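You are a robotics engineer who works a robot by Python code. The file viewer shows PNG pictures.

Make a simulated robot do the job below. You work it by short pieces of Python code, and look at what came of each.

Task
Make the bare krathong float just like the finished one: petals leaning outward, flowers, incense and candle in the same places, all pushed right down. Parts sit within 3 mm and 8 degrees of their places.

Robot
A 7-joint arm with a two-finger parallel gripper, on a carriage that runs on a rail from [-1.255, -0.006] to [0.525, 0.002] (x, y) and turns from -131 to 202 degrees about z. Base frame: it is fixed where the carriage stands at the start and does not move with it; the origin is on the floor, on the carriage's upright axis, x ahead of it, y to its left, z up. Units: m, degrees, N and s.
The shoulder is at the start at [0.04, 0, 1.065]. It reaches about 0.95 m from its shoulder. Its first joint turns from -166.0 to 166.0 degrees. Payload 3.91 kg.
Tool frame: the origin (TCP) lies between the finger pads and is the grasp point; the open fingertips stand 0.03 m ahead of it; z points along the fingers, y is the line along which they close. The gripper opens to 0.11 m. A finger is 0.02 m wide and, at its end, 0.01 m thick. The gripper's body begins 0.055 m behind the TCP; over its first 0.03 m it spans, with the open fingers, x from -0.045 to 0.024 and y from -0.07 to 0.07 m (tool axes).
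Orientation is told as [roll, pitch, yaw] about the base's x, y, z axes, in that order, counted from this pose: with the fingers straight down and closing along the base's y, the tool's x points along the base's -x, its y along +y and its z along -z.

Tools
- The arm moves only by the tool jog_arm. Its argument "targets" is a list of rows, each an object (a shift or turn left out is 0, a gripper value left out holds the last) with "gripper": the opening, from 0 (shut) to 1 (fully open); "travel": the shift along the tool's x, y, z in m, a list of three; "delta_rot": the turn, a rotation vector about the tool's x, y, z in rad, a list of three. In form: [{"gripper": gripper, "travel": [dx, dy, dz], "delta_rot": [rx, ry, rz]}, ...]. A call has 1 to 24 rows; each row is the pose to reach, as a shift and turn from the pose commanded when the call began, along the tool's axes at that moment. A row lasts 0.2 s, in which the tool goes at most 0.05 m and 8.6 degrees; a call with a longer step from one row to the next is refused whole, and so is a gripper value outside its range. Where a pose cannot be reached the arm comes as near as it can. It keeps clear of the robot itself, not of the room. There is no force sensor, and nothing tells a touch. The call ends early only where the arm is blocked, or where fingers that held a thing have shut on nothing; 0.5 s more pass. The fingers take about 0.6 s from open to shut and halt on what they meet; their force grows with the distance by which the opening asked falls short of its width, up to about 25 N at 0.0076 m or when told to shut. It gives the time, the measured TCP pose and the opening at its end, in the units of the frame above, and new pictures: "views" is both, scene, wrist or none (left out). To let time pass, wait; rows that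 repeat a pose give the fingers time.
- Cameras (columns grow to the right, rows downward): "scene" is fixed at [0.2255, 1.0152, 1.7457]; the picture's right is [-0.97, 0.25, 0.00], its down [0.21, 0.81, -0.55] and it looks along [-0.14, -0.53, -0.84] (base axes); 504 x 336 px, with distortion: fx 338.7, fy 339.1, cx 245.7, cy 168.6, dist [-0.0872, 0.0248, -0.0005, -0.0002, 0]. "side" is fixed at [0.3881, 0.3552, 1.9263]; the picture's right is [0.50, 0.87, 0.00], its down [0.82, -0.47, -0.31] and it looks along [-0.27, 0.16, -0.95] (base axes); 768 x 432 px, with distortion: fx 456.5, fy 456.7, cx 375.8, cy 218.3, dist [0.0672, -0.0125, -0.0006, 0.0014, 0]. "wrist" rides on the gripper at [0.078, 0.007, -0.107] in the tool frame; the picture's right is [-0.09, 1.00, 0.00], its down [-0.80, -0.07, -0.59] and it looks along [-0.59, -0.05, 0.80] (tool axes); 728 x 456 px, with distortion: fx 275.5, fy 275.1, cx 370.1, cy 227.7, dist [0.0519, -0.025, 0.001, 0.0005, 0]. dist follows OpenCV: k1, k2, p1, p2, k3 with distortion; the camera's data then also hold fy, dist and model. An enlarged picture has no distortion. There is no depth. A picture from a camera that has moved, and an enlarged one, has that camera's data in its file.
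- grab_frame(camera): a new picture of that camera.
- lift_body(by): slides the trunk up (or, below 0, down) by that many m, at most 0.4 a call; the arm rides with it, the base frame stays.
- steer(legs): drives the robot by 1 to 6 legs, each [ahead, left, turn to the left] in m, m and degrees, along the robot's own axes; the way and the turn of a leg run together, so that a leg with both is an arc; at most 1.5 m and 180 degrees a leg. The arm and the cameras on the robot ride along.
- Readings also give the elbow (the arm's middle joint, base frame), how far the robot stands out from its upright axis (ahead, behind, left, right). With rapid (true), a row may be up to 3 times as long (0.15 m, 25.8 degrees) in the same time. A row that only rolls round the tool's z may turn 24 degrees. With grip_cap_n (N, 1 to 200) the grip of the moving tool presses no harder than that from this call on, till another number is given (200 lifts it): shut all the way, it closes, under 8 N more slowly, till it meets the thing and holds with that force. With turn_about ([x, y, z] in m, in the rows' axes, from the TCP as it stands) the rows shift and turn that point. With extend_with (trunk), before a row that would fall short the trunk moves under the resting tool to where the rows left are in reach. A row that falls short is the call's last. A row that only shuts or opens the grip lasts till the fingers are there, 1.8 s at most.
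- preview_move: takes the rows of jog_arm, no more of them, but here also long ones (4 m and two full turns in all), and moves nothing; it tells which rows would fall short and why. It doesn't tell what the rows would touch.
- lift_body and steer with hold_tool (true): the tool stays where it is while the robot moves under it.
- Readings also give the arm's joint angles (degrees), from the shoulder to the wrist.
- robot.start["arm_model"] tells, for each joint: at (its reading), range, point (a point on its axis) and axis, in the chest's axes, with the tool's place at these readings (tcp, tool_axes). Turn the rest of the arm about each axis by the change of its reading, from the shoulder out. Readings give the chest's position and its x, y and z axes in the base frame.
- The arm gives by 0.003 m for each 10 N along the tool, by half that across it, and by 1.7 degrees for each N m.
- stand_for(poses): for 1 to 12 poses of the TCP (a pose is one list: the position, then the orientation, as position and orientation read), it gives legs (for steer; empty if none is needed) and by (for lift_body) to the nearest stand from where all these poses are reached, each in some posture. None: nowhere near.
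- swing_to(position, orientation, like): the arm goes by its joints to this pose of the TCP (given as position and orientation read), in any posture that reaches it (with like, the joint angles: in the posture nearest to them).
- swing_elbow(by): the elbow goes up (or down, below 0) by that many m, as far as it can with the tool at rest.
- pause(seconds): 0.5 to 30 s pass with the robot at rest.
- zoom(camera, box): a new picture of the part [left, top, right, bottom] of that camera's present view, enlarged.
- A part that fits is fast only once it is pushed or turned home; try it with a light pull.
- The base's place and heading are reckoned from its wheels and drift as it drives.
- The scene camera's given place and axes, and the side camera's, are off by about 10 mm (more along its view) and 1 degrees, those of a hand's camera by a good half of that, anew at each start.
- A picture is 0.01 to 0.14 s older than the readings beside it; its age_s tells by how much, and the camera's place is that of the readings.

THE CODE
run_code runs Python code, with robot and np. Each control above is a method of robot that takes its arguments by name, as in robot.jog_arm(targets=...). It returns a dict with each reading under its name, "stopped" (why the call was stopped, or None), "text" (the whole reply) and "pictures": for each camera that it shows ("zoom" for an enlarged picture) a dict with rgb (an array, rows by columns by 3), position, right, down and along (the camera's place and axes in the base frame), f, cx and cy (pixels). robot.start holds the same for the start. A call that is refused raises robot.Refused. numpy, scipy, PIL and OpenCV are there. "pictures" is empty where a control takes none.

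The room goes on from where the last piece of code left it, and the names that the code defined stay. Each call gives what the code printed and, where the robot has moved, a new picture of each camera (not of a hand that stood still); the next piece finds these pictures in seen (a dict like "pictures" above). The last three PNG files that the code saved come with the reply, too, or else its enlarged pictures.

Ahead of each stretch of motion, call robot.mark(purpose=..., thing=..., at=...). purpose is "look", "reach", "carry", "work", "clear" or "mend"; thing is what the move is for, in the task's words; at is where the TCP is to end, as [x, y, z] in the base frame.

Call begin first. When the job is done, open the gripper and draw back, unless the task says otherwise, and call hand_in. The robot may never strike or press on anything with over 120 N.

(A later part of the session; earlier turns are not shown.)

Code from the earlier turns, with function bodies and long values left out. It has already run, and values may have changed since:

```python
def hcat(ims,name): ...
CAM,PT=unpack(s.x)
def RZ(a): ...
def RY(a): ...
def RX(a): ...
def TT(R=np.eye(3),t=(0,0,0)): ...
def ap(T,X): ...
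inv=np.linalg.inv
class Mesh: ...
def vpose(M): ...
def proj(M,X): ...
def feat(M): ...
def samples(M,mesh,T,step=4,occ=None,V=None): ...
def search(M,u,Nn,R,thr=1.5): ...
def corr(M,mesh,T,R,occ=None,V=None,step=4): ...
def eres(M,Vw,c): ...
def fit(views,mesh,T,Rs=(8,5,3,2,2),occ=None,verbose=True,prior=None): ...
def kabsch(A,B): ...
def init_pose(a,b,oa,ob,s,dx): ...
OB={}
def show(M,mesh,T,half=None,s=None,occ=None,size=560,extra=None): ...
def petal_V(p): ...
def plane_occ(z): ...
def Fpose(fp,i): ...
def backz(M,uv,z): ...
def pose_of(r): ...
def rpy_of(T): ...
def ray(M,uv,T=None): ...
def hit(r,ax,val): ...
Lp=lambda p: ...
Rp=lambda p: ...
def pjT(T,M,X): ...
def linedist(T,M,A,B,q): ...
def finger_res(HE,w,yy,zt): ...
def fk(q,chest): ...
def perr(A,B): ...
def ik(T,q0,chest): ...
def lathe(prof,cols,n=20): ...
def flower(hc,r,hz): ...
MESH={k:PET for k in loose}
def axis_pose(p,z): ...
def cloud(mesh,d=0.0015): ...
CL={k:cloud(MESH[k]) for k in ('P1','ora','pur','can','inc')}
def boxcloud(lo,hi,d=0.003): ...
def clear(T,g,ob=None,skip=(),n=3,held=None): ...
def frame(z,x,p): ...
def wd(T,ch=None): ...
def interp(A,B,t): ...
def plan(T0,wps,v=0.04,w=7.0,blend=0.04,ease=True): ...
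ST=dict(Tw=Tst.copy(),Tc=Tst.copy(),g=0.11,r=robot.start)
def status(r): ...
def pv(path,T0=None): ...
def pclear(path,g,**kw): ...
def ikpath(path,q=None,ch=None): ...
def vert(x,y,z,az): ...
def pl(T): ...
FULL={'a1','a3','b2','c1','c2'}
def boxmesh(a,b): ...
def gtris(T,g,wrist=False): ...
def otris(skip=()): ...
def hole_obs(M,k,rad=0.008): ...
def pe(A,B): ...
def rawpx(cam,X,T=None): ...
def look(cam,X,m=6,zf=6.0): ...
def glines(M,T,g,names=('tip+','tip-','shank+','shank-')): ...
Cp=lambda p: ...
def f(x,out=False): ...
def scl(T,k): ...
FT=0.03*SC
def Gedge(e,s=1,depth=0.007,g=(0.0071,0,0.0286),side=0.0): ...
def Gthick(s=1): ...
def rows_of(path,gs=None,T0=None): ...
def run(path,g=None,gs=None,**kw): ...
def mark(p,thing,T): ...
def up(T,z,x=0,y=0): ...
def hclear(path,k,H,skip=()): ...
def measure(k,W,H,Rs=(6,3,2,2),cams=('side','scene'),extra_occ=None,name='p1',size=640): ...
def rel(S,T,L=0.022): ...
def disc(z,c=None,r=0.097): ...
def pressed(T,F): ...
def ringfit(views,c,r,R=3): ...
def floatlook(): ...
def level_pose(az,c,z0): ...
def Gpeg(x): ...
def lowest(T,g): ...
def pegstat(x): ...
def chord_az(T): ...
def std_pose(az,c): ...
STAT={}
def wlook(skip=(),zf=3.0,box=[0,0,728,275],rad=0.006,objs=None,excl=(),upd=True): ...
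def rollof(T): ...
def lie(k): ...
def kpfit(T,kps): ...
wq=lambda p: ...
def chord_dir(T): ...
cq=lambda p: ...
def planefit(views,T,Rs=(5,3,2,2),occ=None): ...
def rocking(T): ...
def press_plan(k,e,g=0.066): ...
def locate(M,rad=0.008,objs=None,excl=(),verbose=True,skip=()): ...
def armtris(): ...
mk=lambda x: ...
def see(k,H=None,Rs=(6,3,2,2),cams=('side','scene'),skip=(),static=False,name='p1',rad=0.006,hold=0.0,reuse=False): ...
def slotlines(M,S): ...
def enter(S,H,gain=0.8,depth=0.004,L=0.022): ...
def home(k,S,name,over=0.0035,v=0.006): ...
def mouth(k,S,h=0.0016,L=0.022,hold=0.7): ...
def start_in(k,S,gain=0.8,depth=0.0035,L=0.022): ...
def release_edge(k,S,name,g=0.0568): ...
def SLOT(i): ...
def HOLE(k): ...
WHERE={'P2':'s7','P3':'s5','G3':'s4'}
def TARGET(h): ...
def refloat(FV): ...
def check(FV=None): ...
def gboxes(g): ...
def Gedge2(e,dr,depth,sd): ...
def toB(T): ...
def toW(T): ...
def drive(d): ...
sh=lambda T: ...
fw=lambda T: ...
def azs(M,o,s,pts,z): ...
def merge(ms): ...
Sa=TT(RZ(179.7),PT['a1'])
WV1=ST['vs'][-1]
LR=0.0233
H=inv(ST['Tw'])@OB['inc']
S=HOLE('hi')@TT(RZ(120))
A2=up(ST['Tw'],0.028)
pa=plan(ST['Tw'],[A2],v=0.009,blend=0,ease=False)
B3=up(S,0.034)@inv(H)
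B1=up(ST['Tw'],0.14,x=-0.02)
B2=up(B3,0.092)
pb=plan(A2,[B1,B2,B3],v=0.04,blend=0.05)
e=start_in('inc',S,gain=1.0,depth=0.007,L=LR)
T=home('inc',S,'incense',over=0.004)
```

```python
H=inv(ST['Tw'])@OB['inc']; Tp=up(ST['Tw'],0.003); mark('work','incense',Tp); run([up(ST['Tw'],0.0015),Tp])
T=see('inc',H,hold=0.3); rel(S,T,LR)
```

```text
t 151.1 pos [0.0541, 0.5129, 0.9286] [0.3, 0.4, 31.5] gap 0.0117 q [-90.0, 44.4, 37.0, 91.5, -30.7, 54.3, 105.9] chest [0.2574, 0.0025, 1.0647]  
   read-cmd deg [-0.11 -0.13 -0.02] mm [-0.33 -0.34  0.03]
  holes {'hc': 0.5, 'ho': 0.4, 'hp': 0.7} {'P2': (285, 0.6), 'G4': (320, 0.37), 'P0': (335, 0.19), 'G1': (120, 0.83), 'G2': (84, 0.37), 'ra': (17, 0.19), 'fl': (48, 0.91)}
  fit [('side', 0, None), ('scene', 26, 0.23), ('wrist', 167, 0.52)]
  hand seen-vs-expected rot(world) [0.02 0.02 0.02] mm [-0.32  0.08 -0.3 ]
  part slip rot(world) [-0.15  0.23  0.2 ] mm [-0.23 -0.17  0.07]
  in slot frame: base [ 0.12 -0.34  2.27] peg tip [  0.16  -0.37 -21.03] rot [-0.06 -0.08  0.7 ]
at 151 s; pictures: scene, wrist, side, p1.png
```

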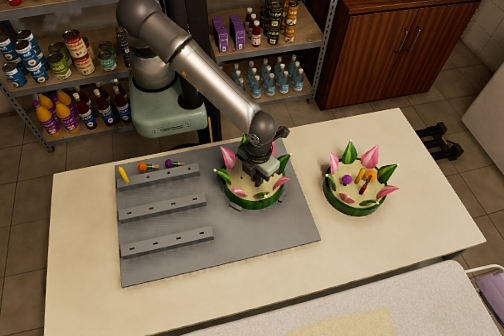

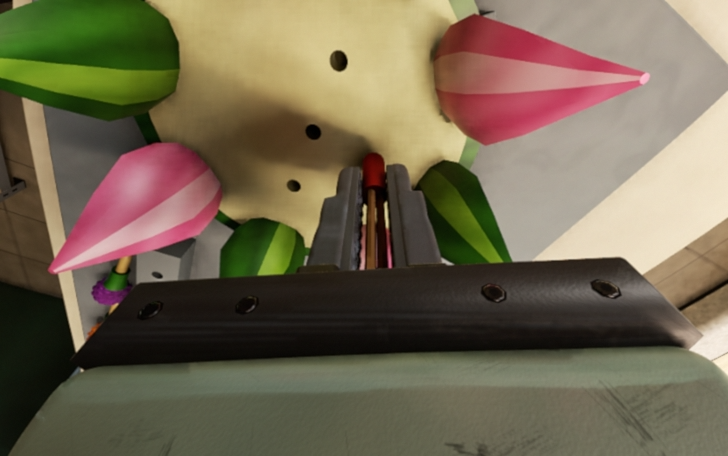

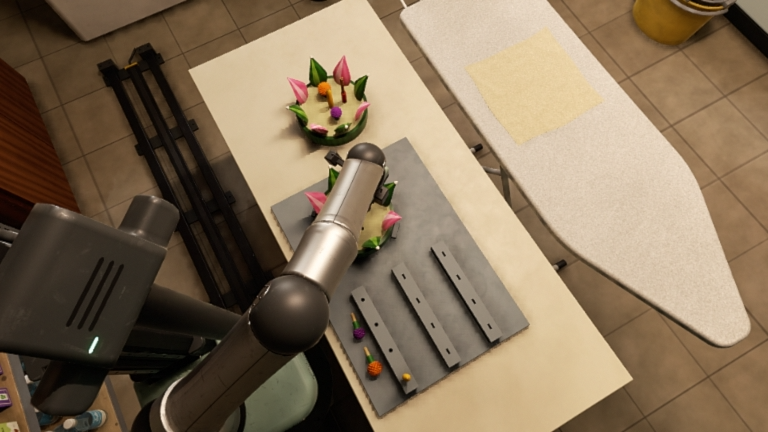

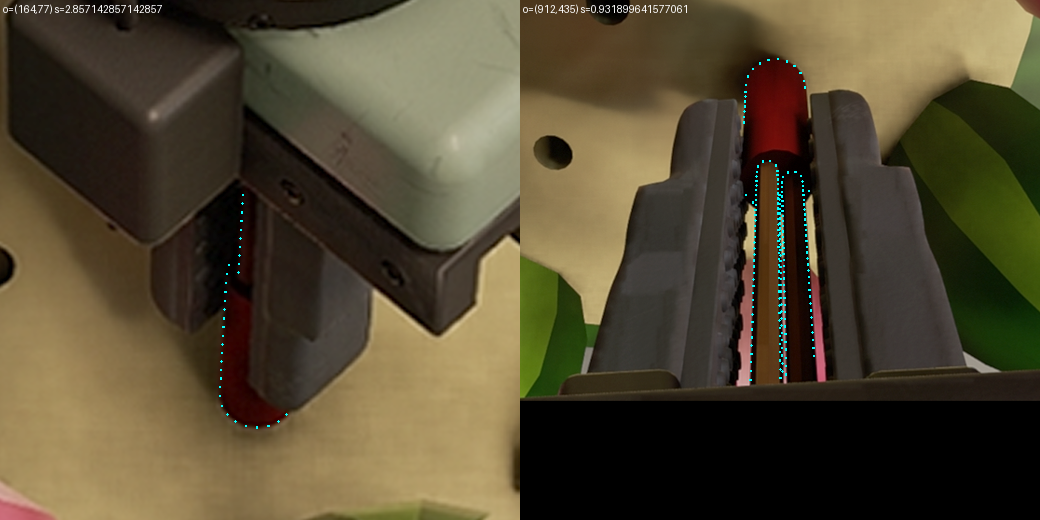

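```python
H=inv(ST['Tw'])@OB['inc']; T0=ST['Tw']; Te=up(T0,-0.0023)
mark('work','incense',Te)
run([up(Te,z) for z in(0.010,0.019,0.025,0.021,0.015,0.009,0.003,-0.002,-0.006,-0.006,-0.0006)]); ST['Tw']=Te.copy()
T=see('inc',H,hold=0.3); rel(S,T,LR); print(np.round(inv(ST['Tw'])@T,4))
```

```text
t 153.8 pos [0.0537, 0.514, 0.9257] [0.3, 0.5, 31.5] gap 0.0117 q [-90.3, 44.3, 36.5, 91.8, -30.3, 53.8, 105.6] chest [0.2574, 0.0025, 1.0646]  
   read-cmd deg [-0.11 -0.03 -0.02] mm [-0.73  0.76 -0.02]
  holes {'hc': 0.4, 'ho': 0.3, 'hp': 0.7} {'P2': (276, 0.56), 'G4': (306, 0.35), 'P0': (344, 0.19), 'G1': (113, 0.85), 'G2': (83, 0.35), 'ra': (15, 0.31), 'fl': (49, 0.65)}
  fit [('side', 0, None), ('scene', 25, 0.17), ('wrist', 167, 0.49)]
  hand seen-vs-expected rot(world) [0.01 0.06 0.  ] mm [ 0.43 -0.3   0.16]
  part slip rot(world) [-0.07  0.04  0.17] mm [-0.05 -0.06  0.15]
  in slot frame: base [-0.34 -0.45  0.28] peg tip [ -0.31  -0.43 -23.02] rot [ 0.06 -0.08  0.87]
[[-0.0038  1.      0.0085  0.0001]
 [ 1.      0.0038  0.004  -0.0003]
 [ 0.004   0.0086 -1.      0.0558]
 [ 0.      0.      0.      1.    ]]
at 154 s; pictures: scene, wrist, side, p1.png
```

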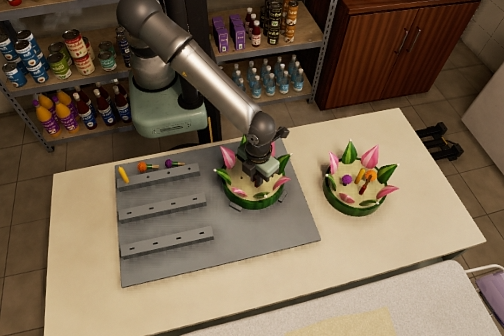

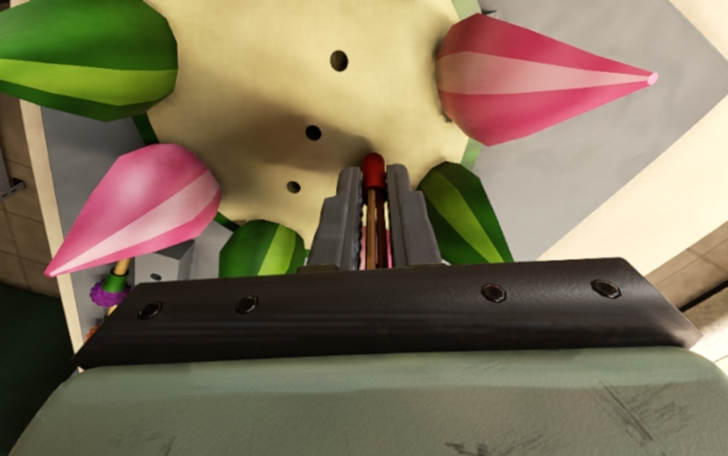

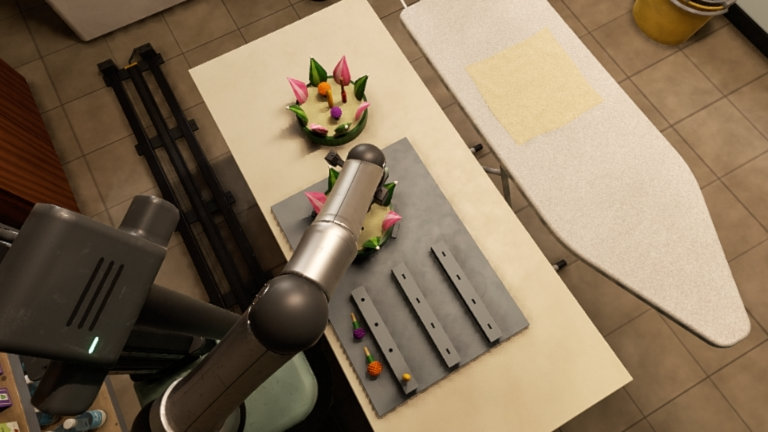

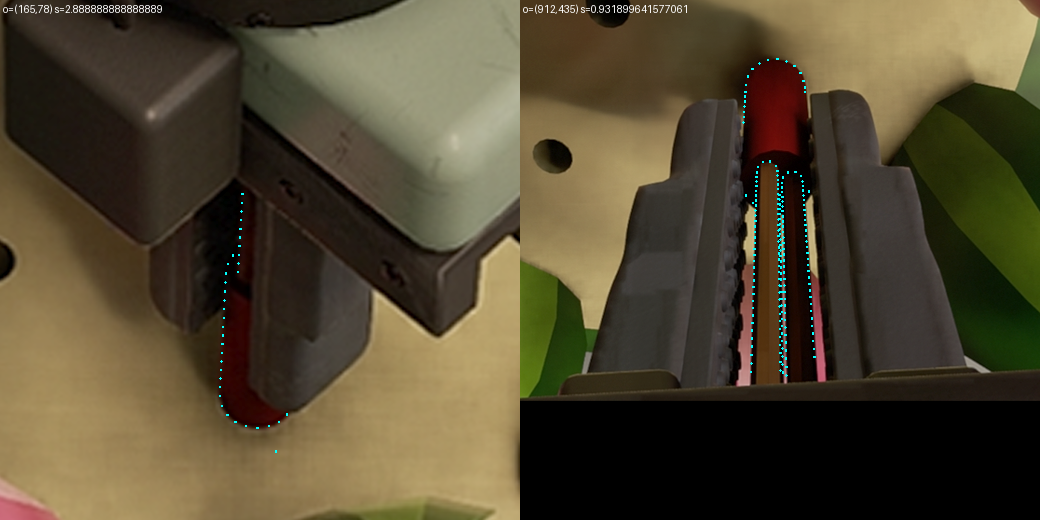

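```python
OB['inc']=S.copy(); T0=ST['Tw']; Tb=up(T0,0.082)
p1=[T0]+plan(T0,[Tb],v=0.028,ease=False); g1=[0.026]+list(np.linspace(0.030,0.040,len(p1)-1))
c1=[clear(T,g,n=2) for T,g in zip(p1,g1)]; print(c1)
Tg=vert(*(PT['a3']+[0,0,0.042+FT]),-120); Ta=up(Tg@TT(t=[-0.008,0,0]),0.025)
p2=plan(Tb,[up(Tb,0.035,x=0.005),up(Ta,0.05,x=-0.005),Ta],blend=0.035,v=0.044)
c2=[clear(T,0.04,n=1)[0] for T in p2]; print(c2); pv(p1+p2)
if min(c[0][0] for c in c1)>2 and min(c[0] for c in c2)>10:
    mark('clear','incense',Tb); run(p1,gs=g1); WHERE['inc']='hi'
    mark('reach','candle',Tg); run(p2,g=0.040)
    T=see('can',static=True); Sa=TT(t=PT['a3']); rel(Sa,T,LR)
    FV=check()
```

```text
[[(4.8, 'inc', 'car+'), (12.5, 'G1', 'tip+')], [(10.0, 'inc', 'shank+'), (24.1, 'G1', 'tip+')], [(12.7, 'inc', 'shank+'), (39.4, 'G1', 'tip+')], [(16.7, 'inc', 'tip+'), (57.6, 'G1', 'tip+')]]
[(30.9, 'inc', 'tip+'), (40.4, 'inc', 'tip+'), (61.1, 'inc', 'tip+'), (96.9, 'inc', 'tip+'), (178.0, 'table', 'tip-'), (173.7, 'table', 'tip-'), (169.5, 'table', 'tip-'), (165.2, 'table', 'tip-'), (161.0, 'table', 'tip-'), (153.9, 'table', 'tip-'), (18.9, 'can', 'tip-'), (13.0, 'can', 'tip+')]
every row is in reach
t 155.4 pos [0.0529, 0.5134, 1.0079] [0.3, 0.4, 31.6] gap 0.0389 q [-87.7, 38.7, 40.9, 88.1, -26.8, 63.0, 103.2] chest [0.2574, 0.0024, 1.0642]  
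   read-cmd deg [-0.11 -0.13 -0.12] mm [-1.42  0.02  1.63]
t 158.3 pos [0.43, 0.4035, 0.9532] [0.0, 0.0, 60.4] gap 0.0389 q [-34.3, 25.6, 44.2, 120.3, -25.9, 43.8, 34.6] chest [0.2573, 0.0024, 1.0645]  
   read-cmd deg [-0.12 -0.05  0.09] mm [-1.9  -0.29 -0.39]
  holes {'a2': 0.1, 'b0': 0.1, 'b1': 0.3, 'c0': 0.1, 'b2': 0.0, 'c1': 0.1} {'ra': (55, 0.08), 'rb': (35, 0.06), 'rc': (20, 0.07)}
  fit [('side', 0, None), ('scene', 47, 0.17), ('wrist', 52, 0.21)]
  hand seen-vs-expected rot(world) [-0.21  0.07 -0.18] mm [-3.98 -0.48  0.34]
  part moved rot(world) [-0.2   0.15  0.42] mm [ 0.1  -0.03 -0.09]
  in slot frame: base [ 0.06 -0.04 -0.09] peg tip [  0.    -0.13 -23.39] rot [-0.2   0.15  0.42]
  float turn, shift [ 0.27  0.02 -0.19] n 6 res 0.06
P2 s7 [111, 151]  in slot frame: base [0.15 0.22 0.08] peg tip [ -0.56   0.25 -21.91] rot [0.14 1.86 2.56]
P3 s5 [168, 163]  in slot frame: base [ 0.39 -0.3   0.04] peg tip [ -0.64  -0.21 -21.94] rot [ 0.23  2.69 -0.84]
G3 s4 [161, 130]  in slot frame: base [-0.21  0.07 -0.67] peg tip [ -0.54   0.06 -22.67] rot [-0.04  0.86  0.17]
P0 s3 [184, 94]  in slot frame: base [ 0.28  0.29 -0.33] peg tip [ -0.57   0.26 -22.32] rot [-0.06  2.21  0.03]
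G4 s6 [136, 159]  in slot frame: base [-0.18  0.11 -0.14] peg tip [ -0.58   0.2  -22.14] rot [0.23 1.04 0.07]
P1 s1 [135, 80]  in slot frame: base [ 0.28  0.27 -0.28] peg tip [ -0.58   0.29 -22.26] rot [0.04 2.25 0.15]
G1 s2 [150, 69]  in slot frame: base [ 0.63  0.47 -0.76] peg tip [ -0.33   0.45 -22.74] rot [-0.06  2.51 -0.03]
G2 s0 [106, 122]  in slot frame: base [ 0.63 -0.03 -0.01] peg tip [ -0.45   0.08 -21.98] rot [0.28 2.8  0.32]
inc hi [122, 105]  in slot frame: base [ 0.46 -0.03  0.05] peg tip [  0.52  -0.04 -21.95] rot [ -0.2   -0.09 123.65]
at 158 s; pictures: scene, wrist, side, p1.png
```

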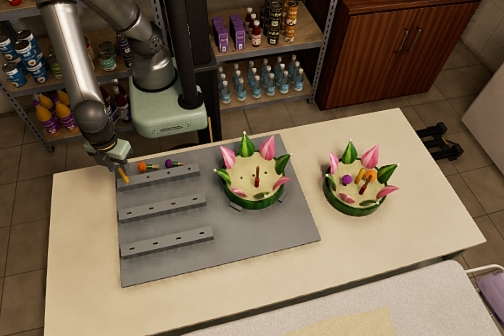

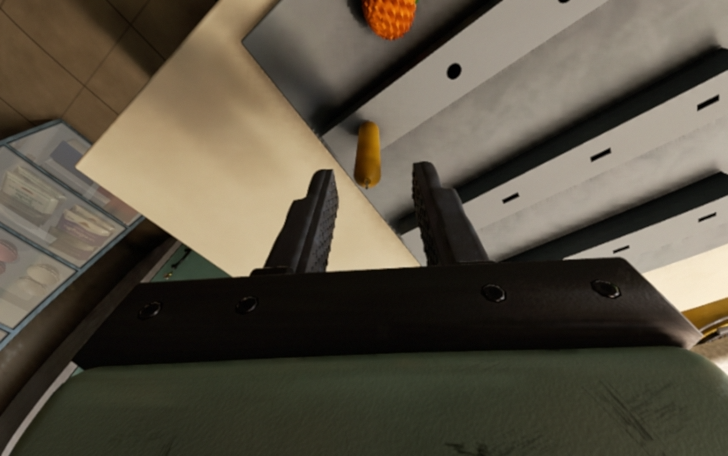

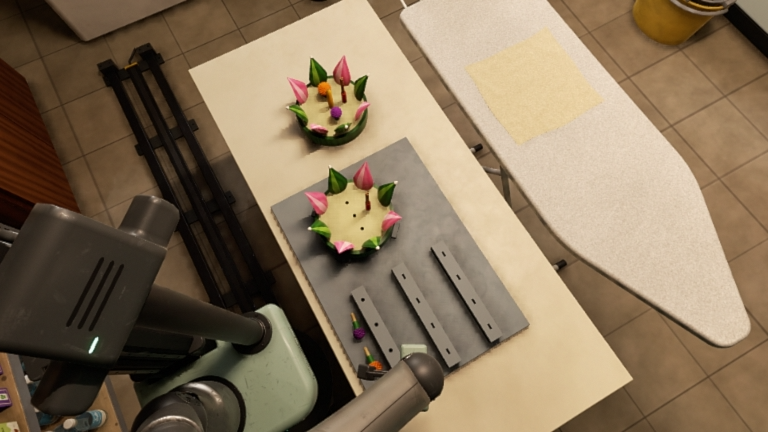

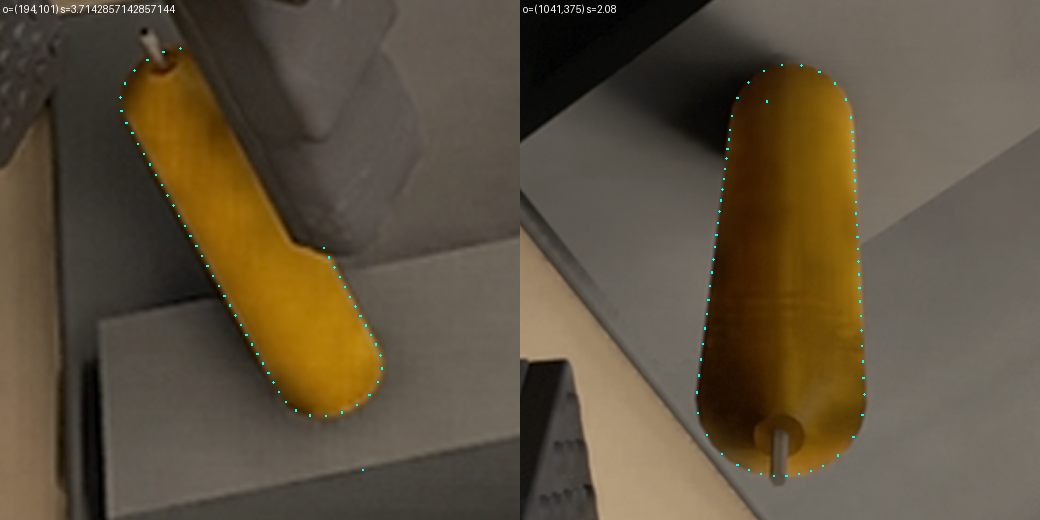

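```python
p=plan(ST['Tw'],[up(Tg,0.008),Tg],v=0.012,blend=0.006); gs=list(np.linspace(0.037,0.023,len(p)))
c=[clear(T,g,n=1)[0] for T,g in zip(p,gs)]; print(c)
if min(x[0] for x in c)>3:
    mark('reach','candle',Tg); run(p+[Tg],gs=gs+[0.0]); T=see('can',static=True); rel(Sa,T,LR); H=inv(ST['Tw'])@T; print(np.round(H,4))
    S=TT(t=PT['hc'])@TT(RZ(5))
    A2=up(ST['Tw'],0.028); pa=plan(ST['Tw'],[A2],v=0.009,blend=0,ease=False)
    B3=up(S,0.034)@inv(H); B1=up(ST['Tw'],0.135,x=-0.08,y=0.015); B2=up(B3,0.09,y=-0.003)
    pb=plan(A2,[B1,B2,B3],v=0.042,blend=0.05)
    hclear(pb,'can',H); pclear(pb,0.014,skip=['can']); pv(pa+pb); print(clear(S@inv(H),0.03,skip=['can']))
```

```text
[(9.0, 'can', 'tip-'), (8.3, 'can', 'tip-'), (6.7, 'can', 'shank-'), (4.4, 'can', 'shank-')]
t 159.9 pos [0.4297, 0.3976, 0.929] [-0.1, 0.0, 60.5] gap 0.0133 q [-35.9, 27.6, 41.7, 122.2, -28.7, 40.2, 36.6] chest [0.2574, 0.0025, 1.0645]  
   read-cmd deg [0.03 0.17 0.17] mm [-2.32  0.1   0.31]
  holes {'a2': 0.2, 'b1': 0.4, 'a1': 0.0, 'b2': 0.1} {'ra': (46, 0.12), 'rb': (32, 0.06), 'rc': (9, 0.12)}
  fit [('side', 0, None), ('scene', 40, 0.24), ('wrist', 40, 0.21)]
  hand seen-vs-expected rot(world) [-0.22 -0.05 -0.11] mm [0.68 0.39 0.59]
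  part moved rot(world) [-0.07  0.24  0.76] mm [ 0.26 -0.23 -0.05]
  in slot frame: base [ 0.32 -0.27 -0.15] peg tip [  0.16  -0.38 -23.45] rot [-0.27  0.4   1.18]
[[-0.5193 -0.8546 -0.0047  0.0005]
 [-0.8545  0.5194 -0.0063  0.0002]
 [ 0.0078  0.0007 -1.      0.0733]
 [ 0.      0.      0.      1.    ]]
held 20ra - - - - - - 43G2 40G2 - 41inc 29inc 27float 11float
path 14 [((19.5, 'inc', 'tip+'), 13), ((20.0, 'inc', 'tip+'), 12), ((34.5, 'inc', 'tip+'), 11)]
every row is in reach
[(17.8, 'inc', 'tip+'), (51.1, 'G3', 'tip+'), (51.8, 'P0', 'tip+')]
at 160 s; pictures: scene, wrist, side, p1.png
```

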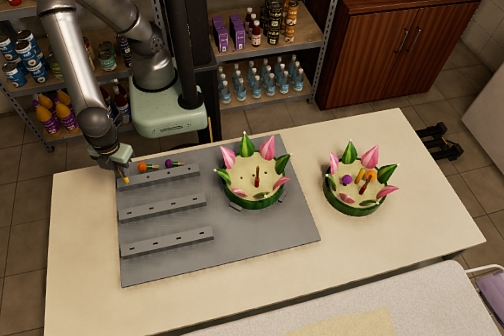

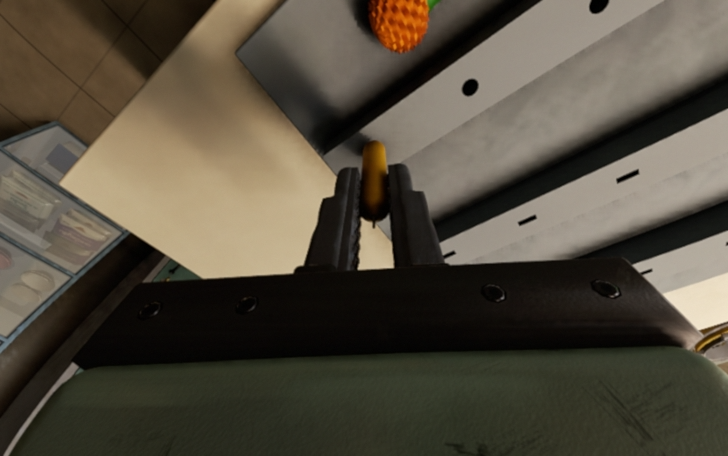

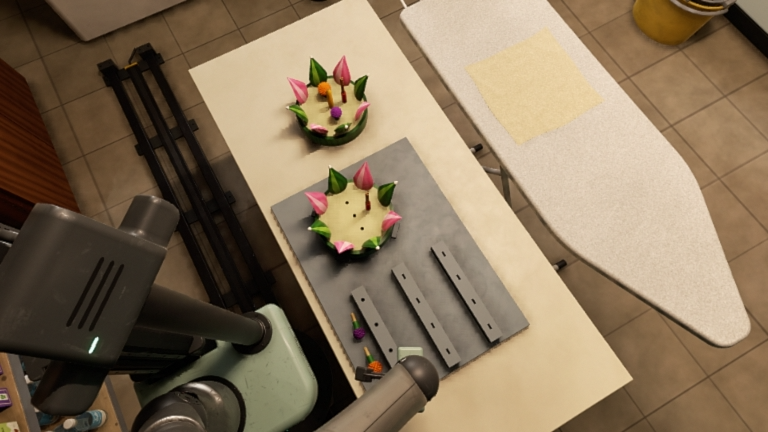

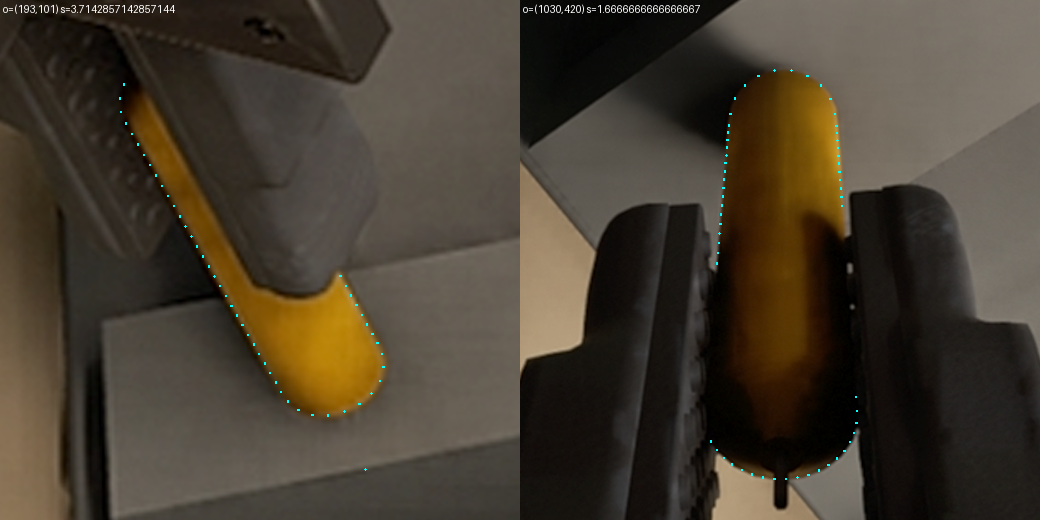

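```python
mark('carry','candle',S@inv(H)); run(pa+pb); FULL.discard('a3')
T=see('can',H,hold=0.3); rel(S,T,LR)
```

```text
t 164.0 pos [0.0557, 0.4735, 0.9754] [-0.3, -0.5, 64.6] gap 0.0132 q [-83.6, 38.8, 47.1, 98.0, -33.4, 58.0, 78.3] chest [0.2574, 0.0025, 1.0647]  
   read-cmd deg [ 0.    0.11 -0.12] mm [-0.56 -0.14 -0.25]
  holes {'ho': 0.3, 'hp': 0.3, 'a0': 0.3, 'a2': 0.5, 'b1': 0.5, 'a1': 0.3, 'a3': 0.9} {'P1': (34, 0.35), 'P2': (210, 0.56), 'P3': (43, 0.47), 'G3': (206, 0.3), 'G4': (97, 0.56), 'P0': (190, 0.16), 'G1': (47, 0.6), 'G2': (166, 0.3), 'ra': (109, 0.17), 'rb': (29, 0.55), 'fl': (46, 0.22), 'F0': (17, 0.51), 'F1': (9, 0.57)}
  fit [('side', 0, None), ('scene', 37, 0.22), ('wrist', 51, 0.21)]
  hand seen-vs-expected rot(world) [0.24 0.1  0.41] mm [ 2.05 -1.69 -1.05]
  part slip rot(world) [-0.03 -0.12 -0.01] mm [ 0.02 -0.13  0.24]
  in slot frame: base [ 1.81 -1.68 33.18] peg tip [ 1.83 -1.59  9.88] rot [ 0.21 -0.05  0.4 ]
at 164 s; pictures: scene, wrist, side, p1.png
```

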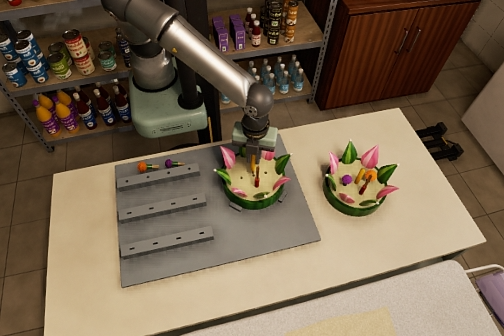

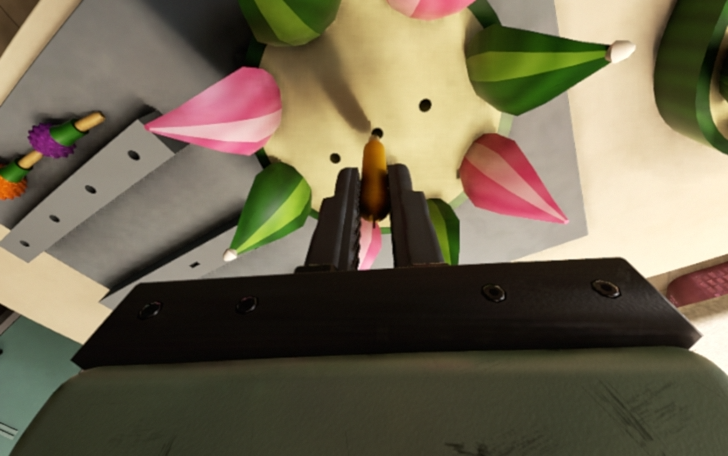

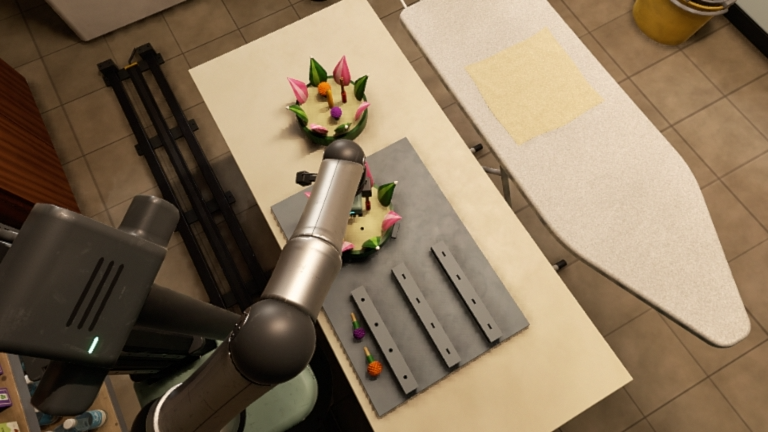

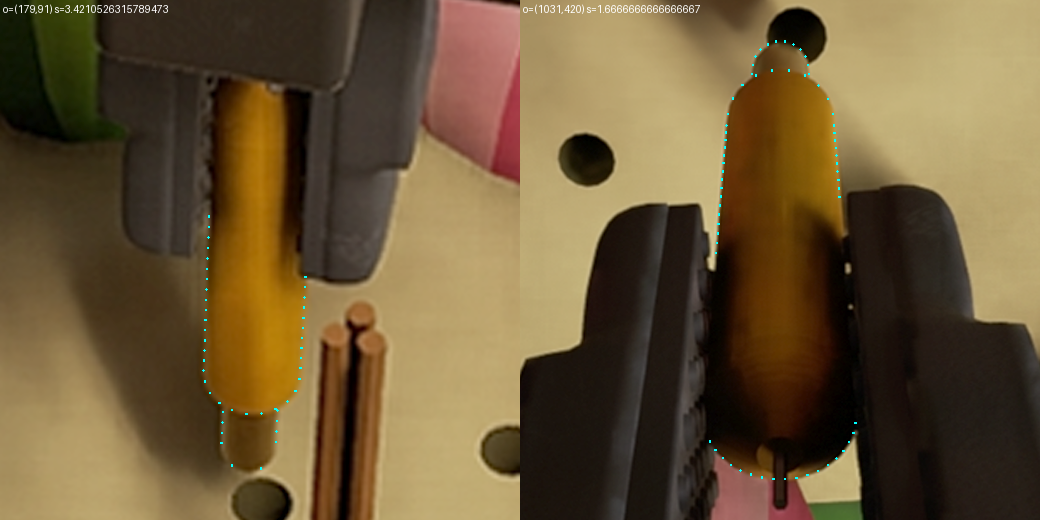

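```python
FULL.add('hc'); e=start_in('can',S,gain=1.0,depth=0.007,L=LR); print(e)
if e[2]<-0.005 and np.abs(e[:2]).max()<0.0012: T=home('can',S,'candle',over=0.005)
```

```text
t 165.4 pos [0.0525, 0.4745, 0.9595] [-0.3, -0.5, 64.6] gap 0.0132 q [-84.7, 40.2, 45.9, 98.3, -34.5, 56.4, 79.2] chest [0.2574, 0.0025, 1.0647]  
   read-cmd deg [ 0.    0.11 -0.12] mm [-1.88 -0.56  0.44]
  holes {'ho': 0.4, 'hp': 0.4, 'a0': 0.5, 'a2': 0.4, 'a1': 0.3, 'a3': 0.7} {'P1': (31, 0.65), 'P2': (234, 0.64), 'P3': (51, 0.46), 'G3': (238, 0.38), 'G4': (119, 0.5), 'P0': (209, 0.17), 'G1': (40, 0.61), 'G2': (175, 0.29), 'ra': (86, 0.14), 'rb': (14, 0.69), 'fl': (50, 0.2)}
  fit [('side', 0, None), ('scene', 33, 0.31), ('wrist', 42, 0.16)]
  hand seen-vs-expected rot(world) [-0.03 -0.02 -0.03] mm [-0.07 -0.35  0.12]
  part slip rot(world) [-0.06 -0.   -0.02] mm [ 0.06  0.03 -0.19]
  in slot frame: base [-0.04 -0.45 16.23] peg tip [-0.01 -0.4  -7.07] rot [ 0.12 -0.06  0.35]
[-0.     -0.0004 -0.0071]
t 166.8 pos [0.0517, 0.4763, 0.9426] [-0.1, -0.5, 64.2] gap 0.0132 q [-85.5, 41.4, 44.6, 98.8, -35.4, 54.6, 80.2] chest [0.2574, 0.0025, 1.0645]  
   read-cmd deg [-0.2   0.02  0.03] mm [-2.77  0.78  0.07]
  holes {'ho': 0.5, 'hp': 0.5, 'a0': 0.9, 'a2': 0.7, 'a1': 0.8} {'P1': (23, 0.87), 'P2': (267, 0.6), 'P3': (54, 0.47), 'G3': (281, 0.34), 'G4': (139, 0.49), 'P0': (219, 0.22), 'G1': (34, 1.12), 'G2': (142, 0.36), 'ra': (62, 0.29), 'rb': (8, 1.01), 'fl': (54, 0.29)}
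  fit [('side', 0, None), ('scene', 18, 0.31), ('wrist', 34, 0.14)]
  hand seen-vs-expected rot(world) [ 0.04 -0.01 -0.22] mm [ 0.18  0.08 -0.47]
  part slip rot(world) [-0.11 -0.1  -0.  ] mm [ 0.16 -0.12  0.04]
  in slot frame: base [ 0.34 -0.16 -0.43] peg tip [  0.38  -0.17 -22.43] rot [-0.05 -0.12 -0.11]
at 167 s; pictures: scene, wrist, side, p1.png
```

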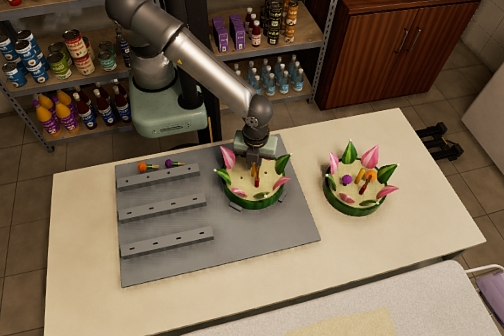

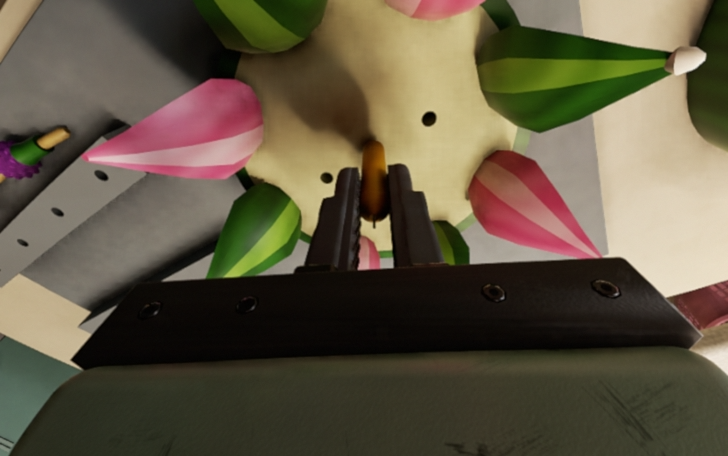

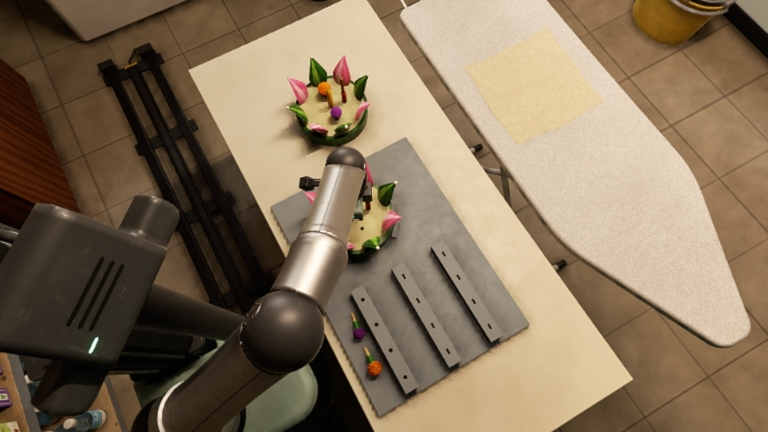

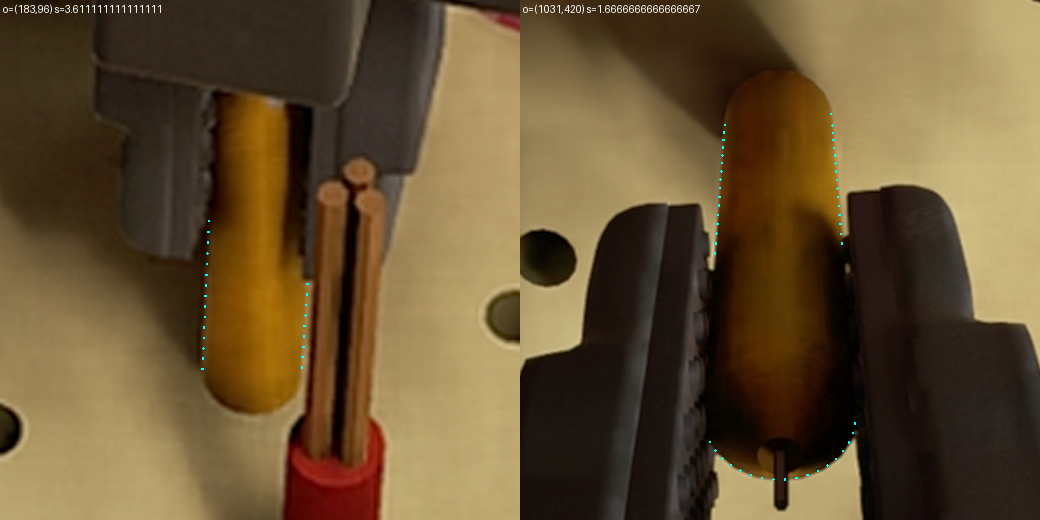

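```python
OB['can']=S.copy(); WHERE['can']='hc'
CL['can']=np.concatenate([CL['can'],np.c_[np.zeros(10),np.zeros(10),np.linspace(0.073,0.084,10)]])
X=np.concatenate([ap(OB[k],MESH[k].V) for k in('ora','pur')]); FV2=[look(c,X) for c in('side','scene')]
rows=[]
for k in('ora','pur'):
    T=fit(FV2+[WV1],MESH[k],OB[k],Rs=(5,3,2),verbose=True); print(k,pe(OB[k],T),T[:3,3].round(4),T[:3,2].round(3)); OB[k]=axis_pose(T[:3,3],T[:3,2])
    hcat([show(M,MESH[k],OB[k],size=600) for M in FV2+[WV1]],'f'+k)
m,t=STAT['ra']; print(ap(t,m.V).round(4))
```

```text
fit [('side', 108, 0.47), ('scene', 76, 0.48), ('wrist', 104, 1.2)]
ora rot(world) [ 1.86 -0.72  0.66] mm [-0.01 -0.04 -0.45] [0.355  0.3499 0.8405] [ 0.97  -0.048  0.237]
  fit [('side', 86, 0.49), ('scene', 66, 0.41), ('wrist', 85, 1.3)]
pur rot(world) [ 1.63 -1.94  0.36] mm [ 0.15 -0.09 -0.36] [0.2727 0.3593 0.84  ] [ 0.961 -0.153  0.23 ]
[[0.4639 0.4144 0.8583]
 [0.2091 0.416  0.8583]
 [0.2089 0.3835 0.8583]
 [0.4637 0.3818 0.8583]
 [0.4639 0.4144 0.8584]
 [0.2091 0.416  0.8584]
 [0.2089 0.3835 0.8584]
 [0.4637 0.3818 0.8584]]
at 167 s; pictures: fora.png, fpur.png
```

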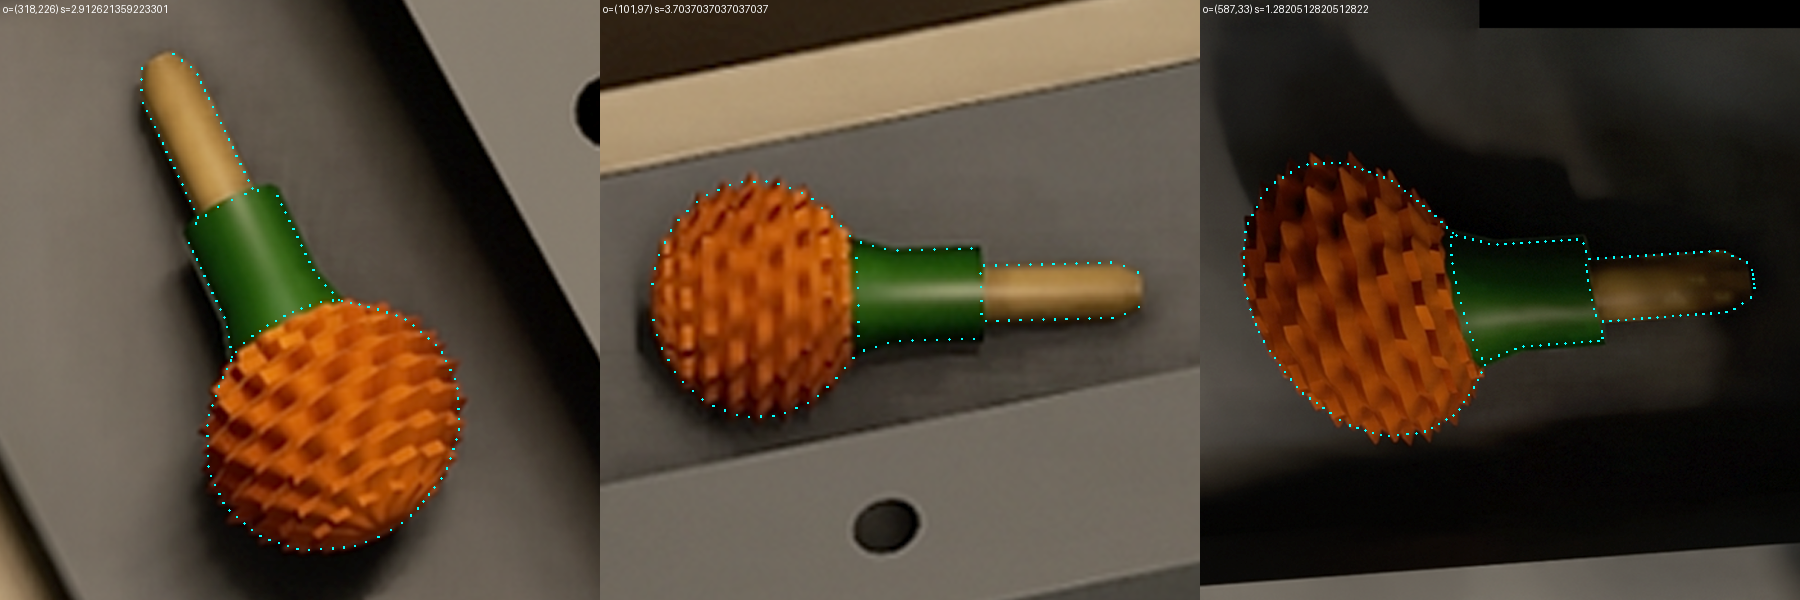

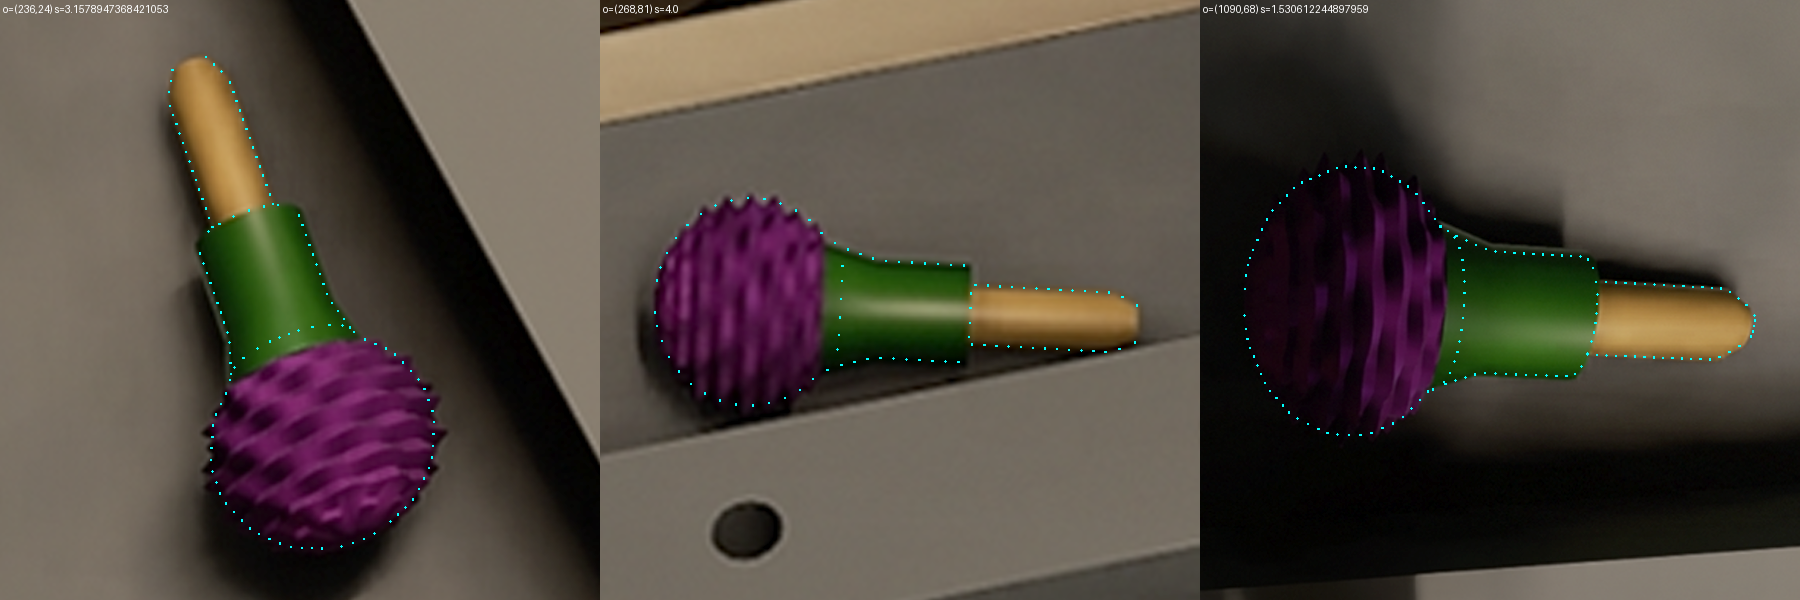

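```python
HCZ={'ora':0.0305,'pur':0.029}
def Gfl(k,th,ps,d=0.008,xo=0.002,dy=0.0,T=None):
    c=ap(OB[k] if T is None else T,[0,0,HCZ[k]]); th,ps=np.radians([th,ps]); u=np.array([np.cos(ps),np.sin(ps),0])
    T=frame(-np.sin(th)*u-[0,0,np.cos(th)],[0,0,1],c); return T@TT(t=[xo,dy*np.sign(T[1,1]),-(FT-d)])
def rackgap(T,g):
    B=gboxes(g); o=9
    for nm,(a,b) in B.items():
        if nm[:2] not in('ti','tp','sh'): continue
        P=ap(T,np.array([[x,y,z] for x in np.linspace(a[0],b[0],11) for y in(a[1],b[1]) for z in np.linspace(a[2],b[2],30)])); P=P[P[:,2]<0.8590]
        if len(P): o=min(o,(0.3835-(P[:,0]-0.2089)*0.00667-P[:,1]).min())
    return round(o*1000,1)
for k,r in(('ora',0.0162),('pur',0.0143)):
    for th in(45,50,55):
        print(k,th,[(ps,rackgap(Gfl(k,th,ps),2*r)) for ps in(0,-3,-6,-9,-12,-15,-20)],'tray',round((lowest(Gfl(k,th,-5),2*r)-0.832)*1000,1))
def Sfor(h,H,az):
    S=TT(t=PT[h]); T=S@inv(H); a=np.degrees(np.arctan2(-T[1,2],-T[0,2])); return S@TT(RZ(az-a))
for th in(45,50,55):
    H=inv(Gfl('ora',th,-4))@OB['ora']
    for az in(180,195,210): T=Sfor('ho',H,az)@inv(H); print('ora',th,az,clear(T,0.042,skip=['ora']),wd(T))
    H=inv(Gfl('pur',th,-10))@OB['pur']
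    for az in(0,-22,-35,-45): T=Sfor('hp',H,az)@inv(H); print('pur',th,az,clear(T,0.038,skip=['pur']),wd(T))
```

```text
ora 45 [(0, np.float64(2.7)), (-3, np.float64(3.1)), (-6, np.float64(3.5)), (-9, np.float64(3.8)), (-12, np.float64(3.7)), (-15, np.float64(3.6)), (-20, np.float64(3.8))] tray 4.3
ora 50 [(0, np.float64(2.7)), (-3, np.float64(3.2)), (-6, np.float64(3.6)), (-9, np.float64(3.9)), (-12, np.float64(3.8)), (-15, np.float64(3.9)), (-20, np.float64(4.0))] tray 4.3
ora 55 [(0, np.float64(2.6)), (-3, np.float64(3.2)), (-6, np.float64(3.7)), (-9, np.float64(4.0)), (-12, np.float64(4.0)), (-15, np.float64(4.1)), (-20, np.float64(4.2))] tray 4.4
pur 45 [(0, np.float64(-1.3)), (-3, np.float64(-0.9)), (-6, np.float64(-0.6)), (-9, np.float64(-0.2)), (-12, np.float64(-0.3)), (-15, np.float64(-0.4)), (-20, np.float64(-0.3))] tray 3.2
pur 50 [(0, np.float64(-1.3)), (-3, np.float64(-0.9)), (-6, np.float64(-0.5)), (-9, np.float64(-0.1)), (-12, np.float64(-0.2)), (-15, np.float64(-0.1)), (-20, np.float64(-0.1))] tray 3.2
pur 55 [(0, np.float64(-1.3)), (-3, np.float64(-0.8)), (-6, np.float64(-0.4)), (-9, np.float64(0.1)), (-12, np.float64(0.0)), (-15, np.float64(0.1)), (-20, np.float64(0.1))] tray 3.3
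ora 45 180 [(15.0, 'P3', 'shank-'), (15.4, 'G3', 'body'), (16.2, 'P0', 'shank+')] 0.628
ora 45 195 [(14.1, 'P3', 'body'), (14.6, 'G3', 'body'), (15.4, 'P0', 'tp3+')] 0.602
ora 45 210 [(12.6, 'G3', 'body'), (15.9, 'can', 'tip-'), (16.7, 'float', 'tip-')] 0.572
pur 45 0 [(15.3, 'float', 'tip-'), (15.9, 'P2', 'shank+'), (16.0, 'P1', 'shank-')] 0.489
pur 45 -22 [(12.0, 'G2', 'body'), (12.8, 'P2', 'body'), (15.3, 'float', 'tip-')] 0.446
pur 45 -35 [(8.5, 'G2', 'shank-'), (12.8, 'can', 'tip+'), (15.3, 'float', 'tip-')] 0.426
pur 45 -45 [(5.8, 'G2', 'shank-'), (8.3, 'can', 'tip+'), (15.4, 'float', 'tip-')] 0.414
ora 50 180 [(15.6, 'P3', 'shank-'), (17.1, 'P0', 'shank+'), (17.3, 'float', 'tip-')] 0.618
ora 50 195 [(15.6, 'P0', 'tp3+'), (17.3, 'float', 'tip-'), (18.9, 'P3', 'body')] 0.595
ora 50 210 [(13.9, 'G3', 'tp2+'), (16.3, 'can', 'tip-'), (17.4, 'float', 'tip-')] 0.57
pur 50 0 [(15.9, 'float', 'tip-'), (16.7, 'P1', 'shank-'), (16.8, 'P2', 'shank+')] 0.493
pur 50 -22 [(15.7, 'G2', 'shank-'), (15.9, 'float', 'tip-'), (17.5, 'can', 'tip+')] 0.457
pur 50 -35 [(9.4, 'G2', 'shank-'), (12.9, 'can', 'tip+'), (15.9, 'float', 'tip-')] 0.44
pur 50 -45 [(6.7, 'G2', 'shank-'), (8.4, 'can', 'tip+'), (15.9, 'float', 'tip-')] 0.43
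ora 55 180 [(16.4, 'P3', 'shank-'), (18.0, 'float', 'tip-'), (18.2, 'P0', 'shank+')] 0.607
ora 55 195 [(15.9, 'P0', 'tp3+'), (18.0, 'float', 'tip-'), (19.9, 'P3', 'shank-')] 0.588
ora 55 210 [(14.9, 'G3', 'tp2+'), (16.9, 'can', 'tip-'), (17.8, 'P0', 'tip+')] 0.567
pur 55 0 [(16.6, 'float', 'tip-'), (17.4, 'P1', 'shank-'), (17.7, 'P2', 'shank+')] 0.498
pur 55 -22 [(16.6, 'G2', 'shank-'), (16.6, 'float', 'tip-'), (17.7, 'can', 'tip+')] 0.468
pur 55 -35 [(10.3, 'G2', 'shank-'), (13.0, 'can', 'tip+'), (16.6, 'float', 'tip-')] 0.455
pur 55 -45 [(7.6, 'G2', 'tp3-'), (8.5, 'can', 'tip+'), (16.6, 'float', 'tip-')] 0.447
at 167 s; pictures: none, as the robot has not moved
```

```python
T0=ST['Tw']; Tb=up(T0,0.056)
p1=[T0]+plan(T0,[Tb],v=0.028,ease=False); g1=[0.028]+list(np.linspace(0.034,0.038,len(p1)-1))
c1=[clear(T,g,n=2) for T,g in zip(p1,g1)]; print(c1)
Tg=Gfl('ora',50,-6,dy=-0.0015); Ta=up(Tg@TT(t=[0,0,-0.025]),0.016); print(lowest(Ta,0.04),rackgap(Tg,0.039),clear(Ta,0.04))
W1=up(Tb,0.04,x=0.005,y=-0.005); W2=up(Ta,0.06,x=-0.005); W2[:3,:3]=interp(Tb,Ta,0.92)[:3,:3]
p2=plan(Tb,[W1,W2,Ta],blend=0.035,v=0.044)
c2=[clear(T,0.04,n=1)[0] for T in p2]; print(c2); pv(p1+p2+[Tg]); q=ikpath(p1+p2+[Tg])
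H=inv(Tg)@OB['ora']; S=Sfor('ho',H,190); B3=up(S,0.034)@inv(H)
pb=plan(Tg,[up(Tg,0.05),up(B3,0.12),B3]); ikpath(pb,q)
```

```text
[[(6.9, 'can', 'tip+'), (17.6, 'inc', 'tip+')], [(9.9, 'can', 'tip+'), (19.5, 'inc', 'tip+')], [(15.1, 'can', 'tip+'), (19.5, 'inc', 'tip+')], [(19.5, 'inc', 'tip+'), (23.6, 'can', 'tip+')]]
0.8683527636783508 1.8 [(12.0, 'ra', 'tip+'), (17.7, 'ora', 'tip+'), (36.4, 'tray', 'tip+')]
[(27.0, 'inc', 'tip+'), (40.2, 'inc', 'tip+'), (55.6, 'inc', 'tip+'), (61.6, 'G2', 'tip-'), (49.0, 'G2', 'tip+'), (47.6, 'G2', 'tip+'), (65.7, 'G2', 'tip+'), (136.1, 'table', 'tip-'), (117.4, 'ra', 'tip-'), (97.4, 'ora', 'tip-'), (80.6, 'ora', 'tip-'), (72.1, 'ora', 'tip-'), (61.8, 'ra', 'tip+'), (27.3, 'ra', 'tip+'), (12.0, 'ra', 'tip+')]
every row is in reach
ik [-51.  41.   1. 123.  48.  60.  17.] err 0.0
ik [-130.   43.   -0.   83.  -24.   70.  138.] err 0.0
at 167 s; pictures: scene, wrist, side
```

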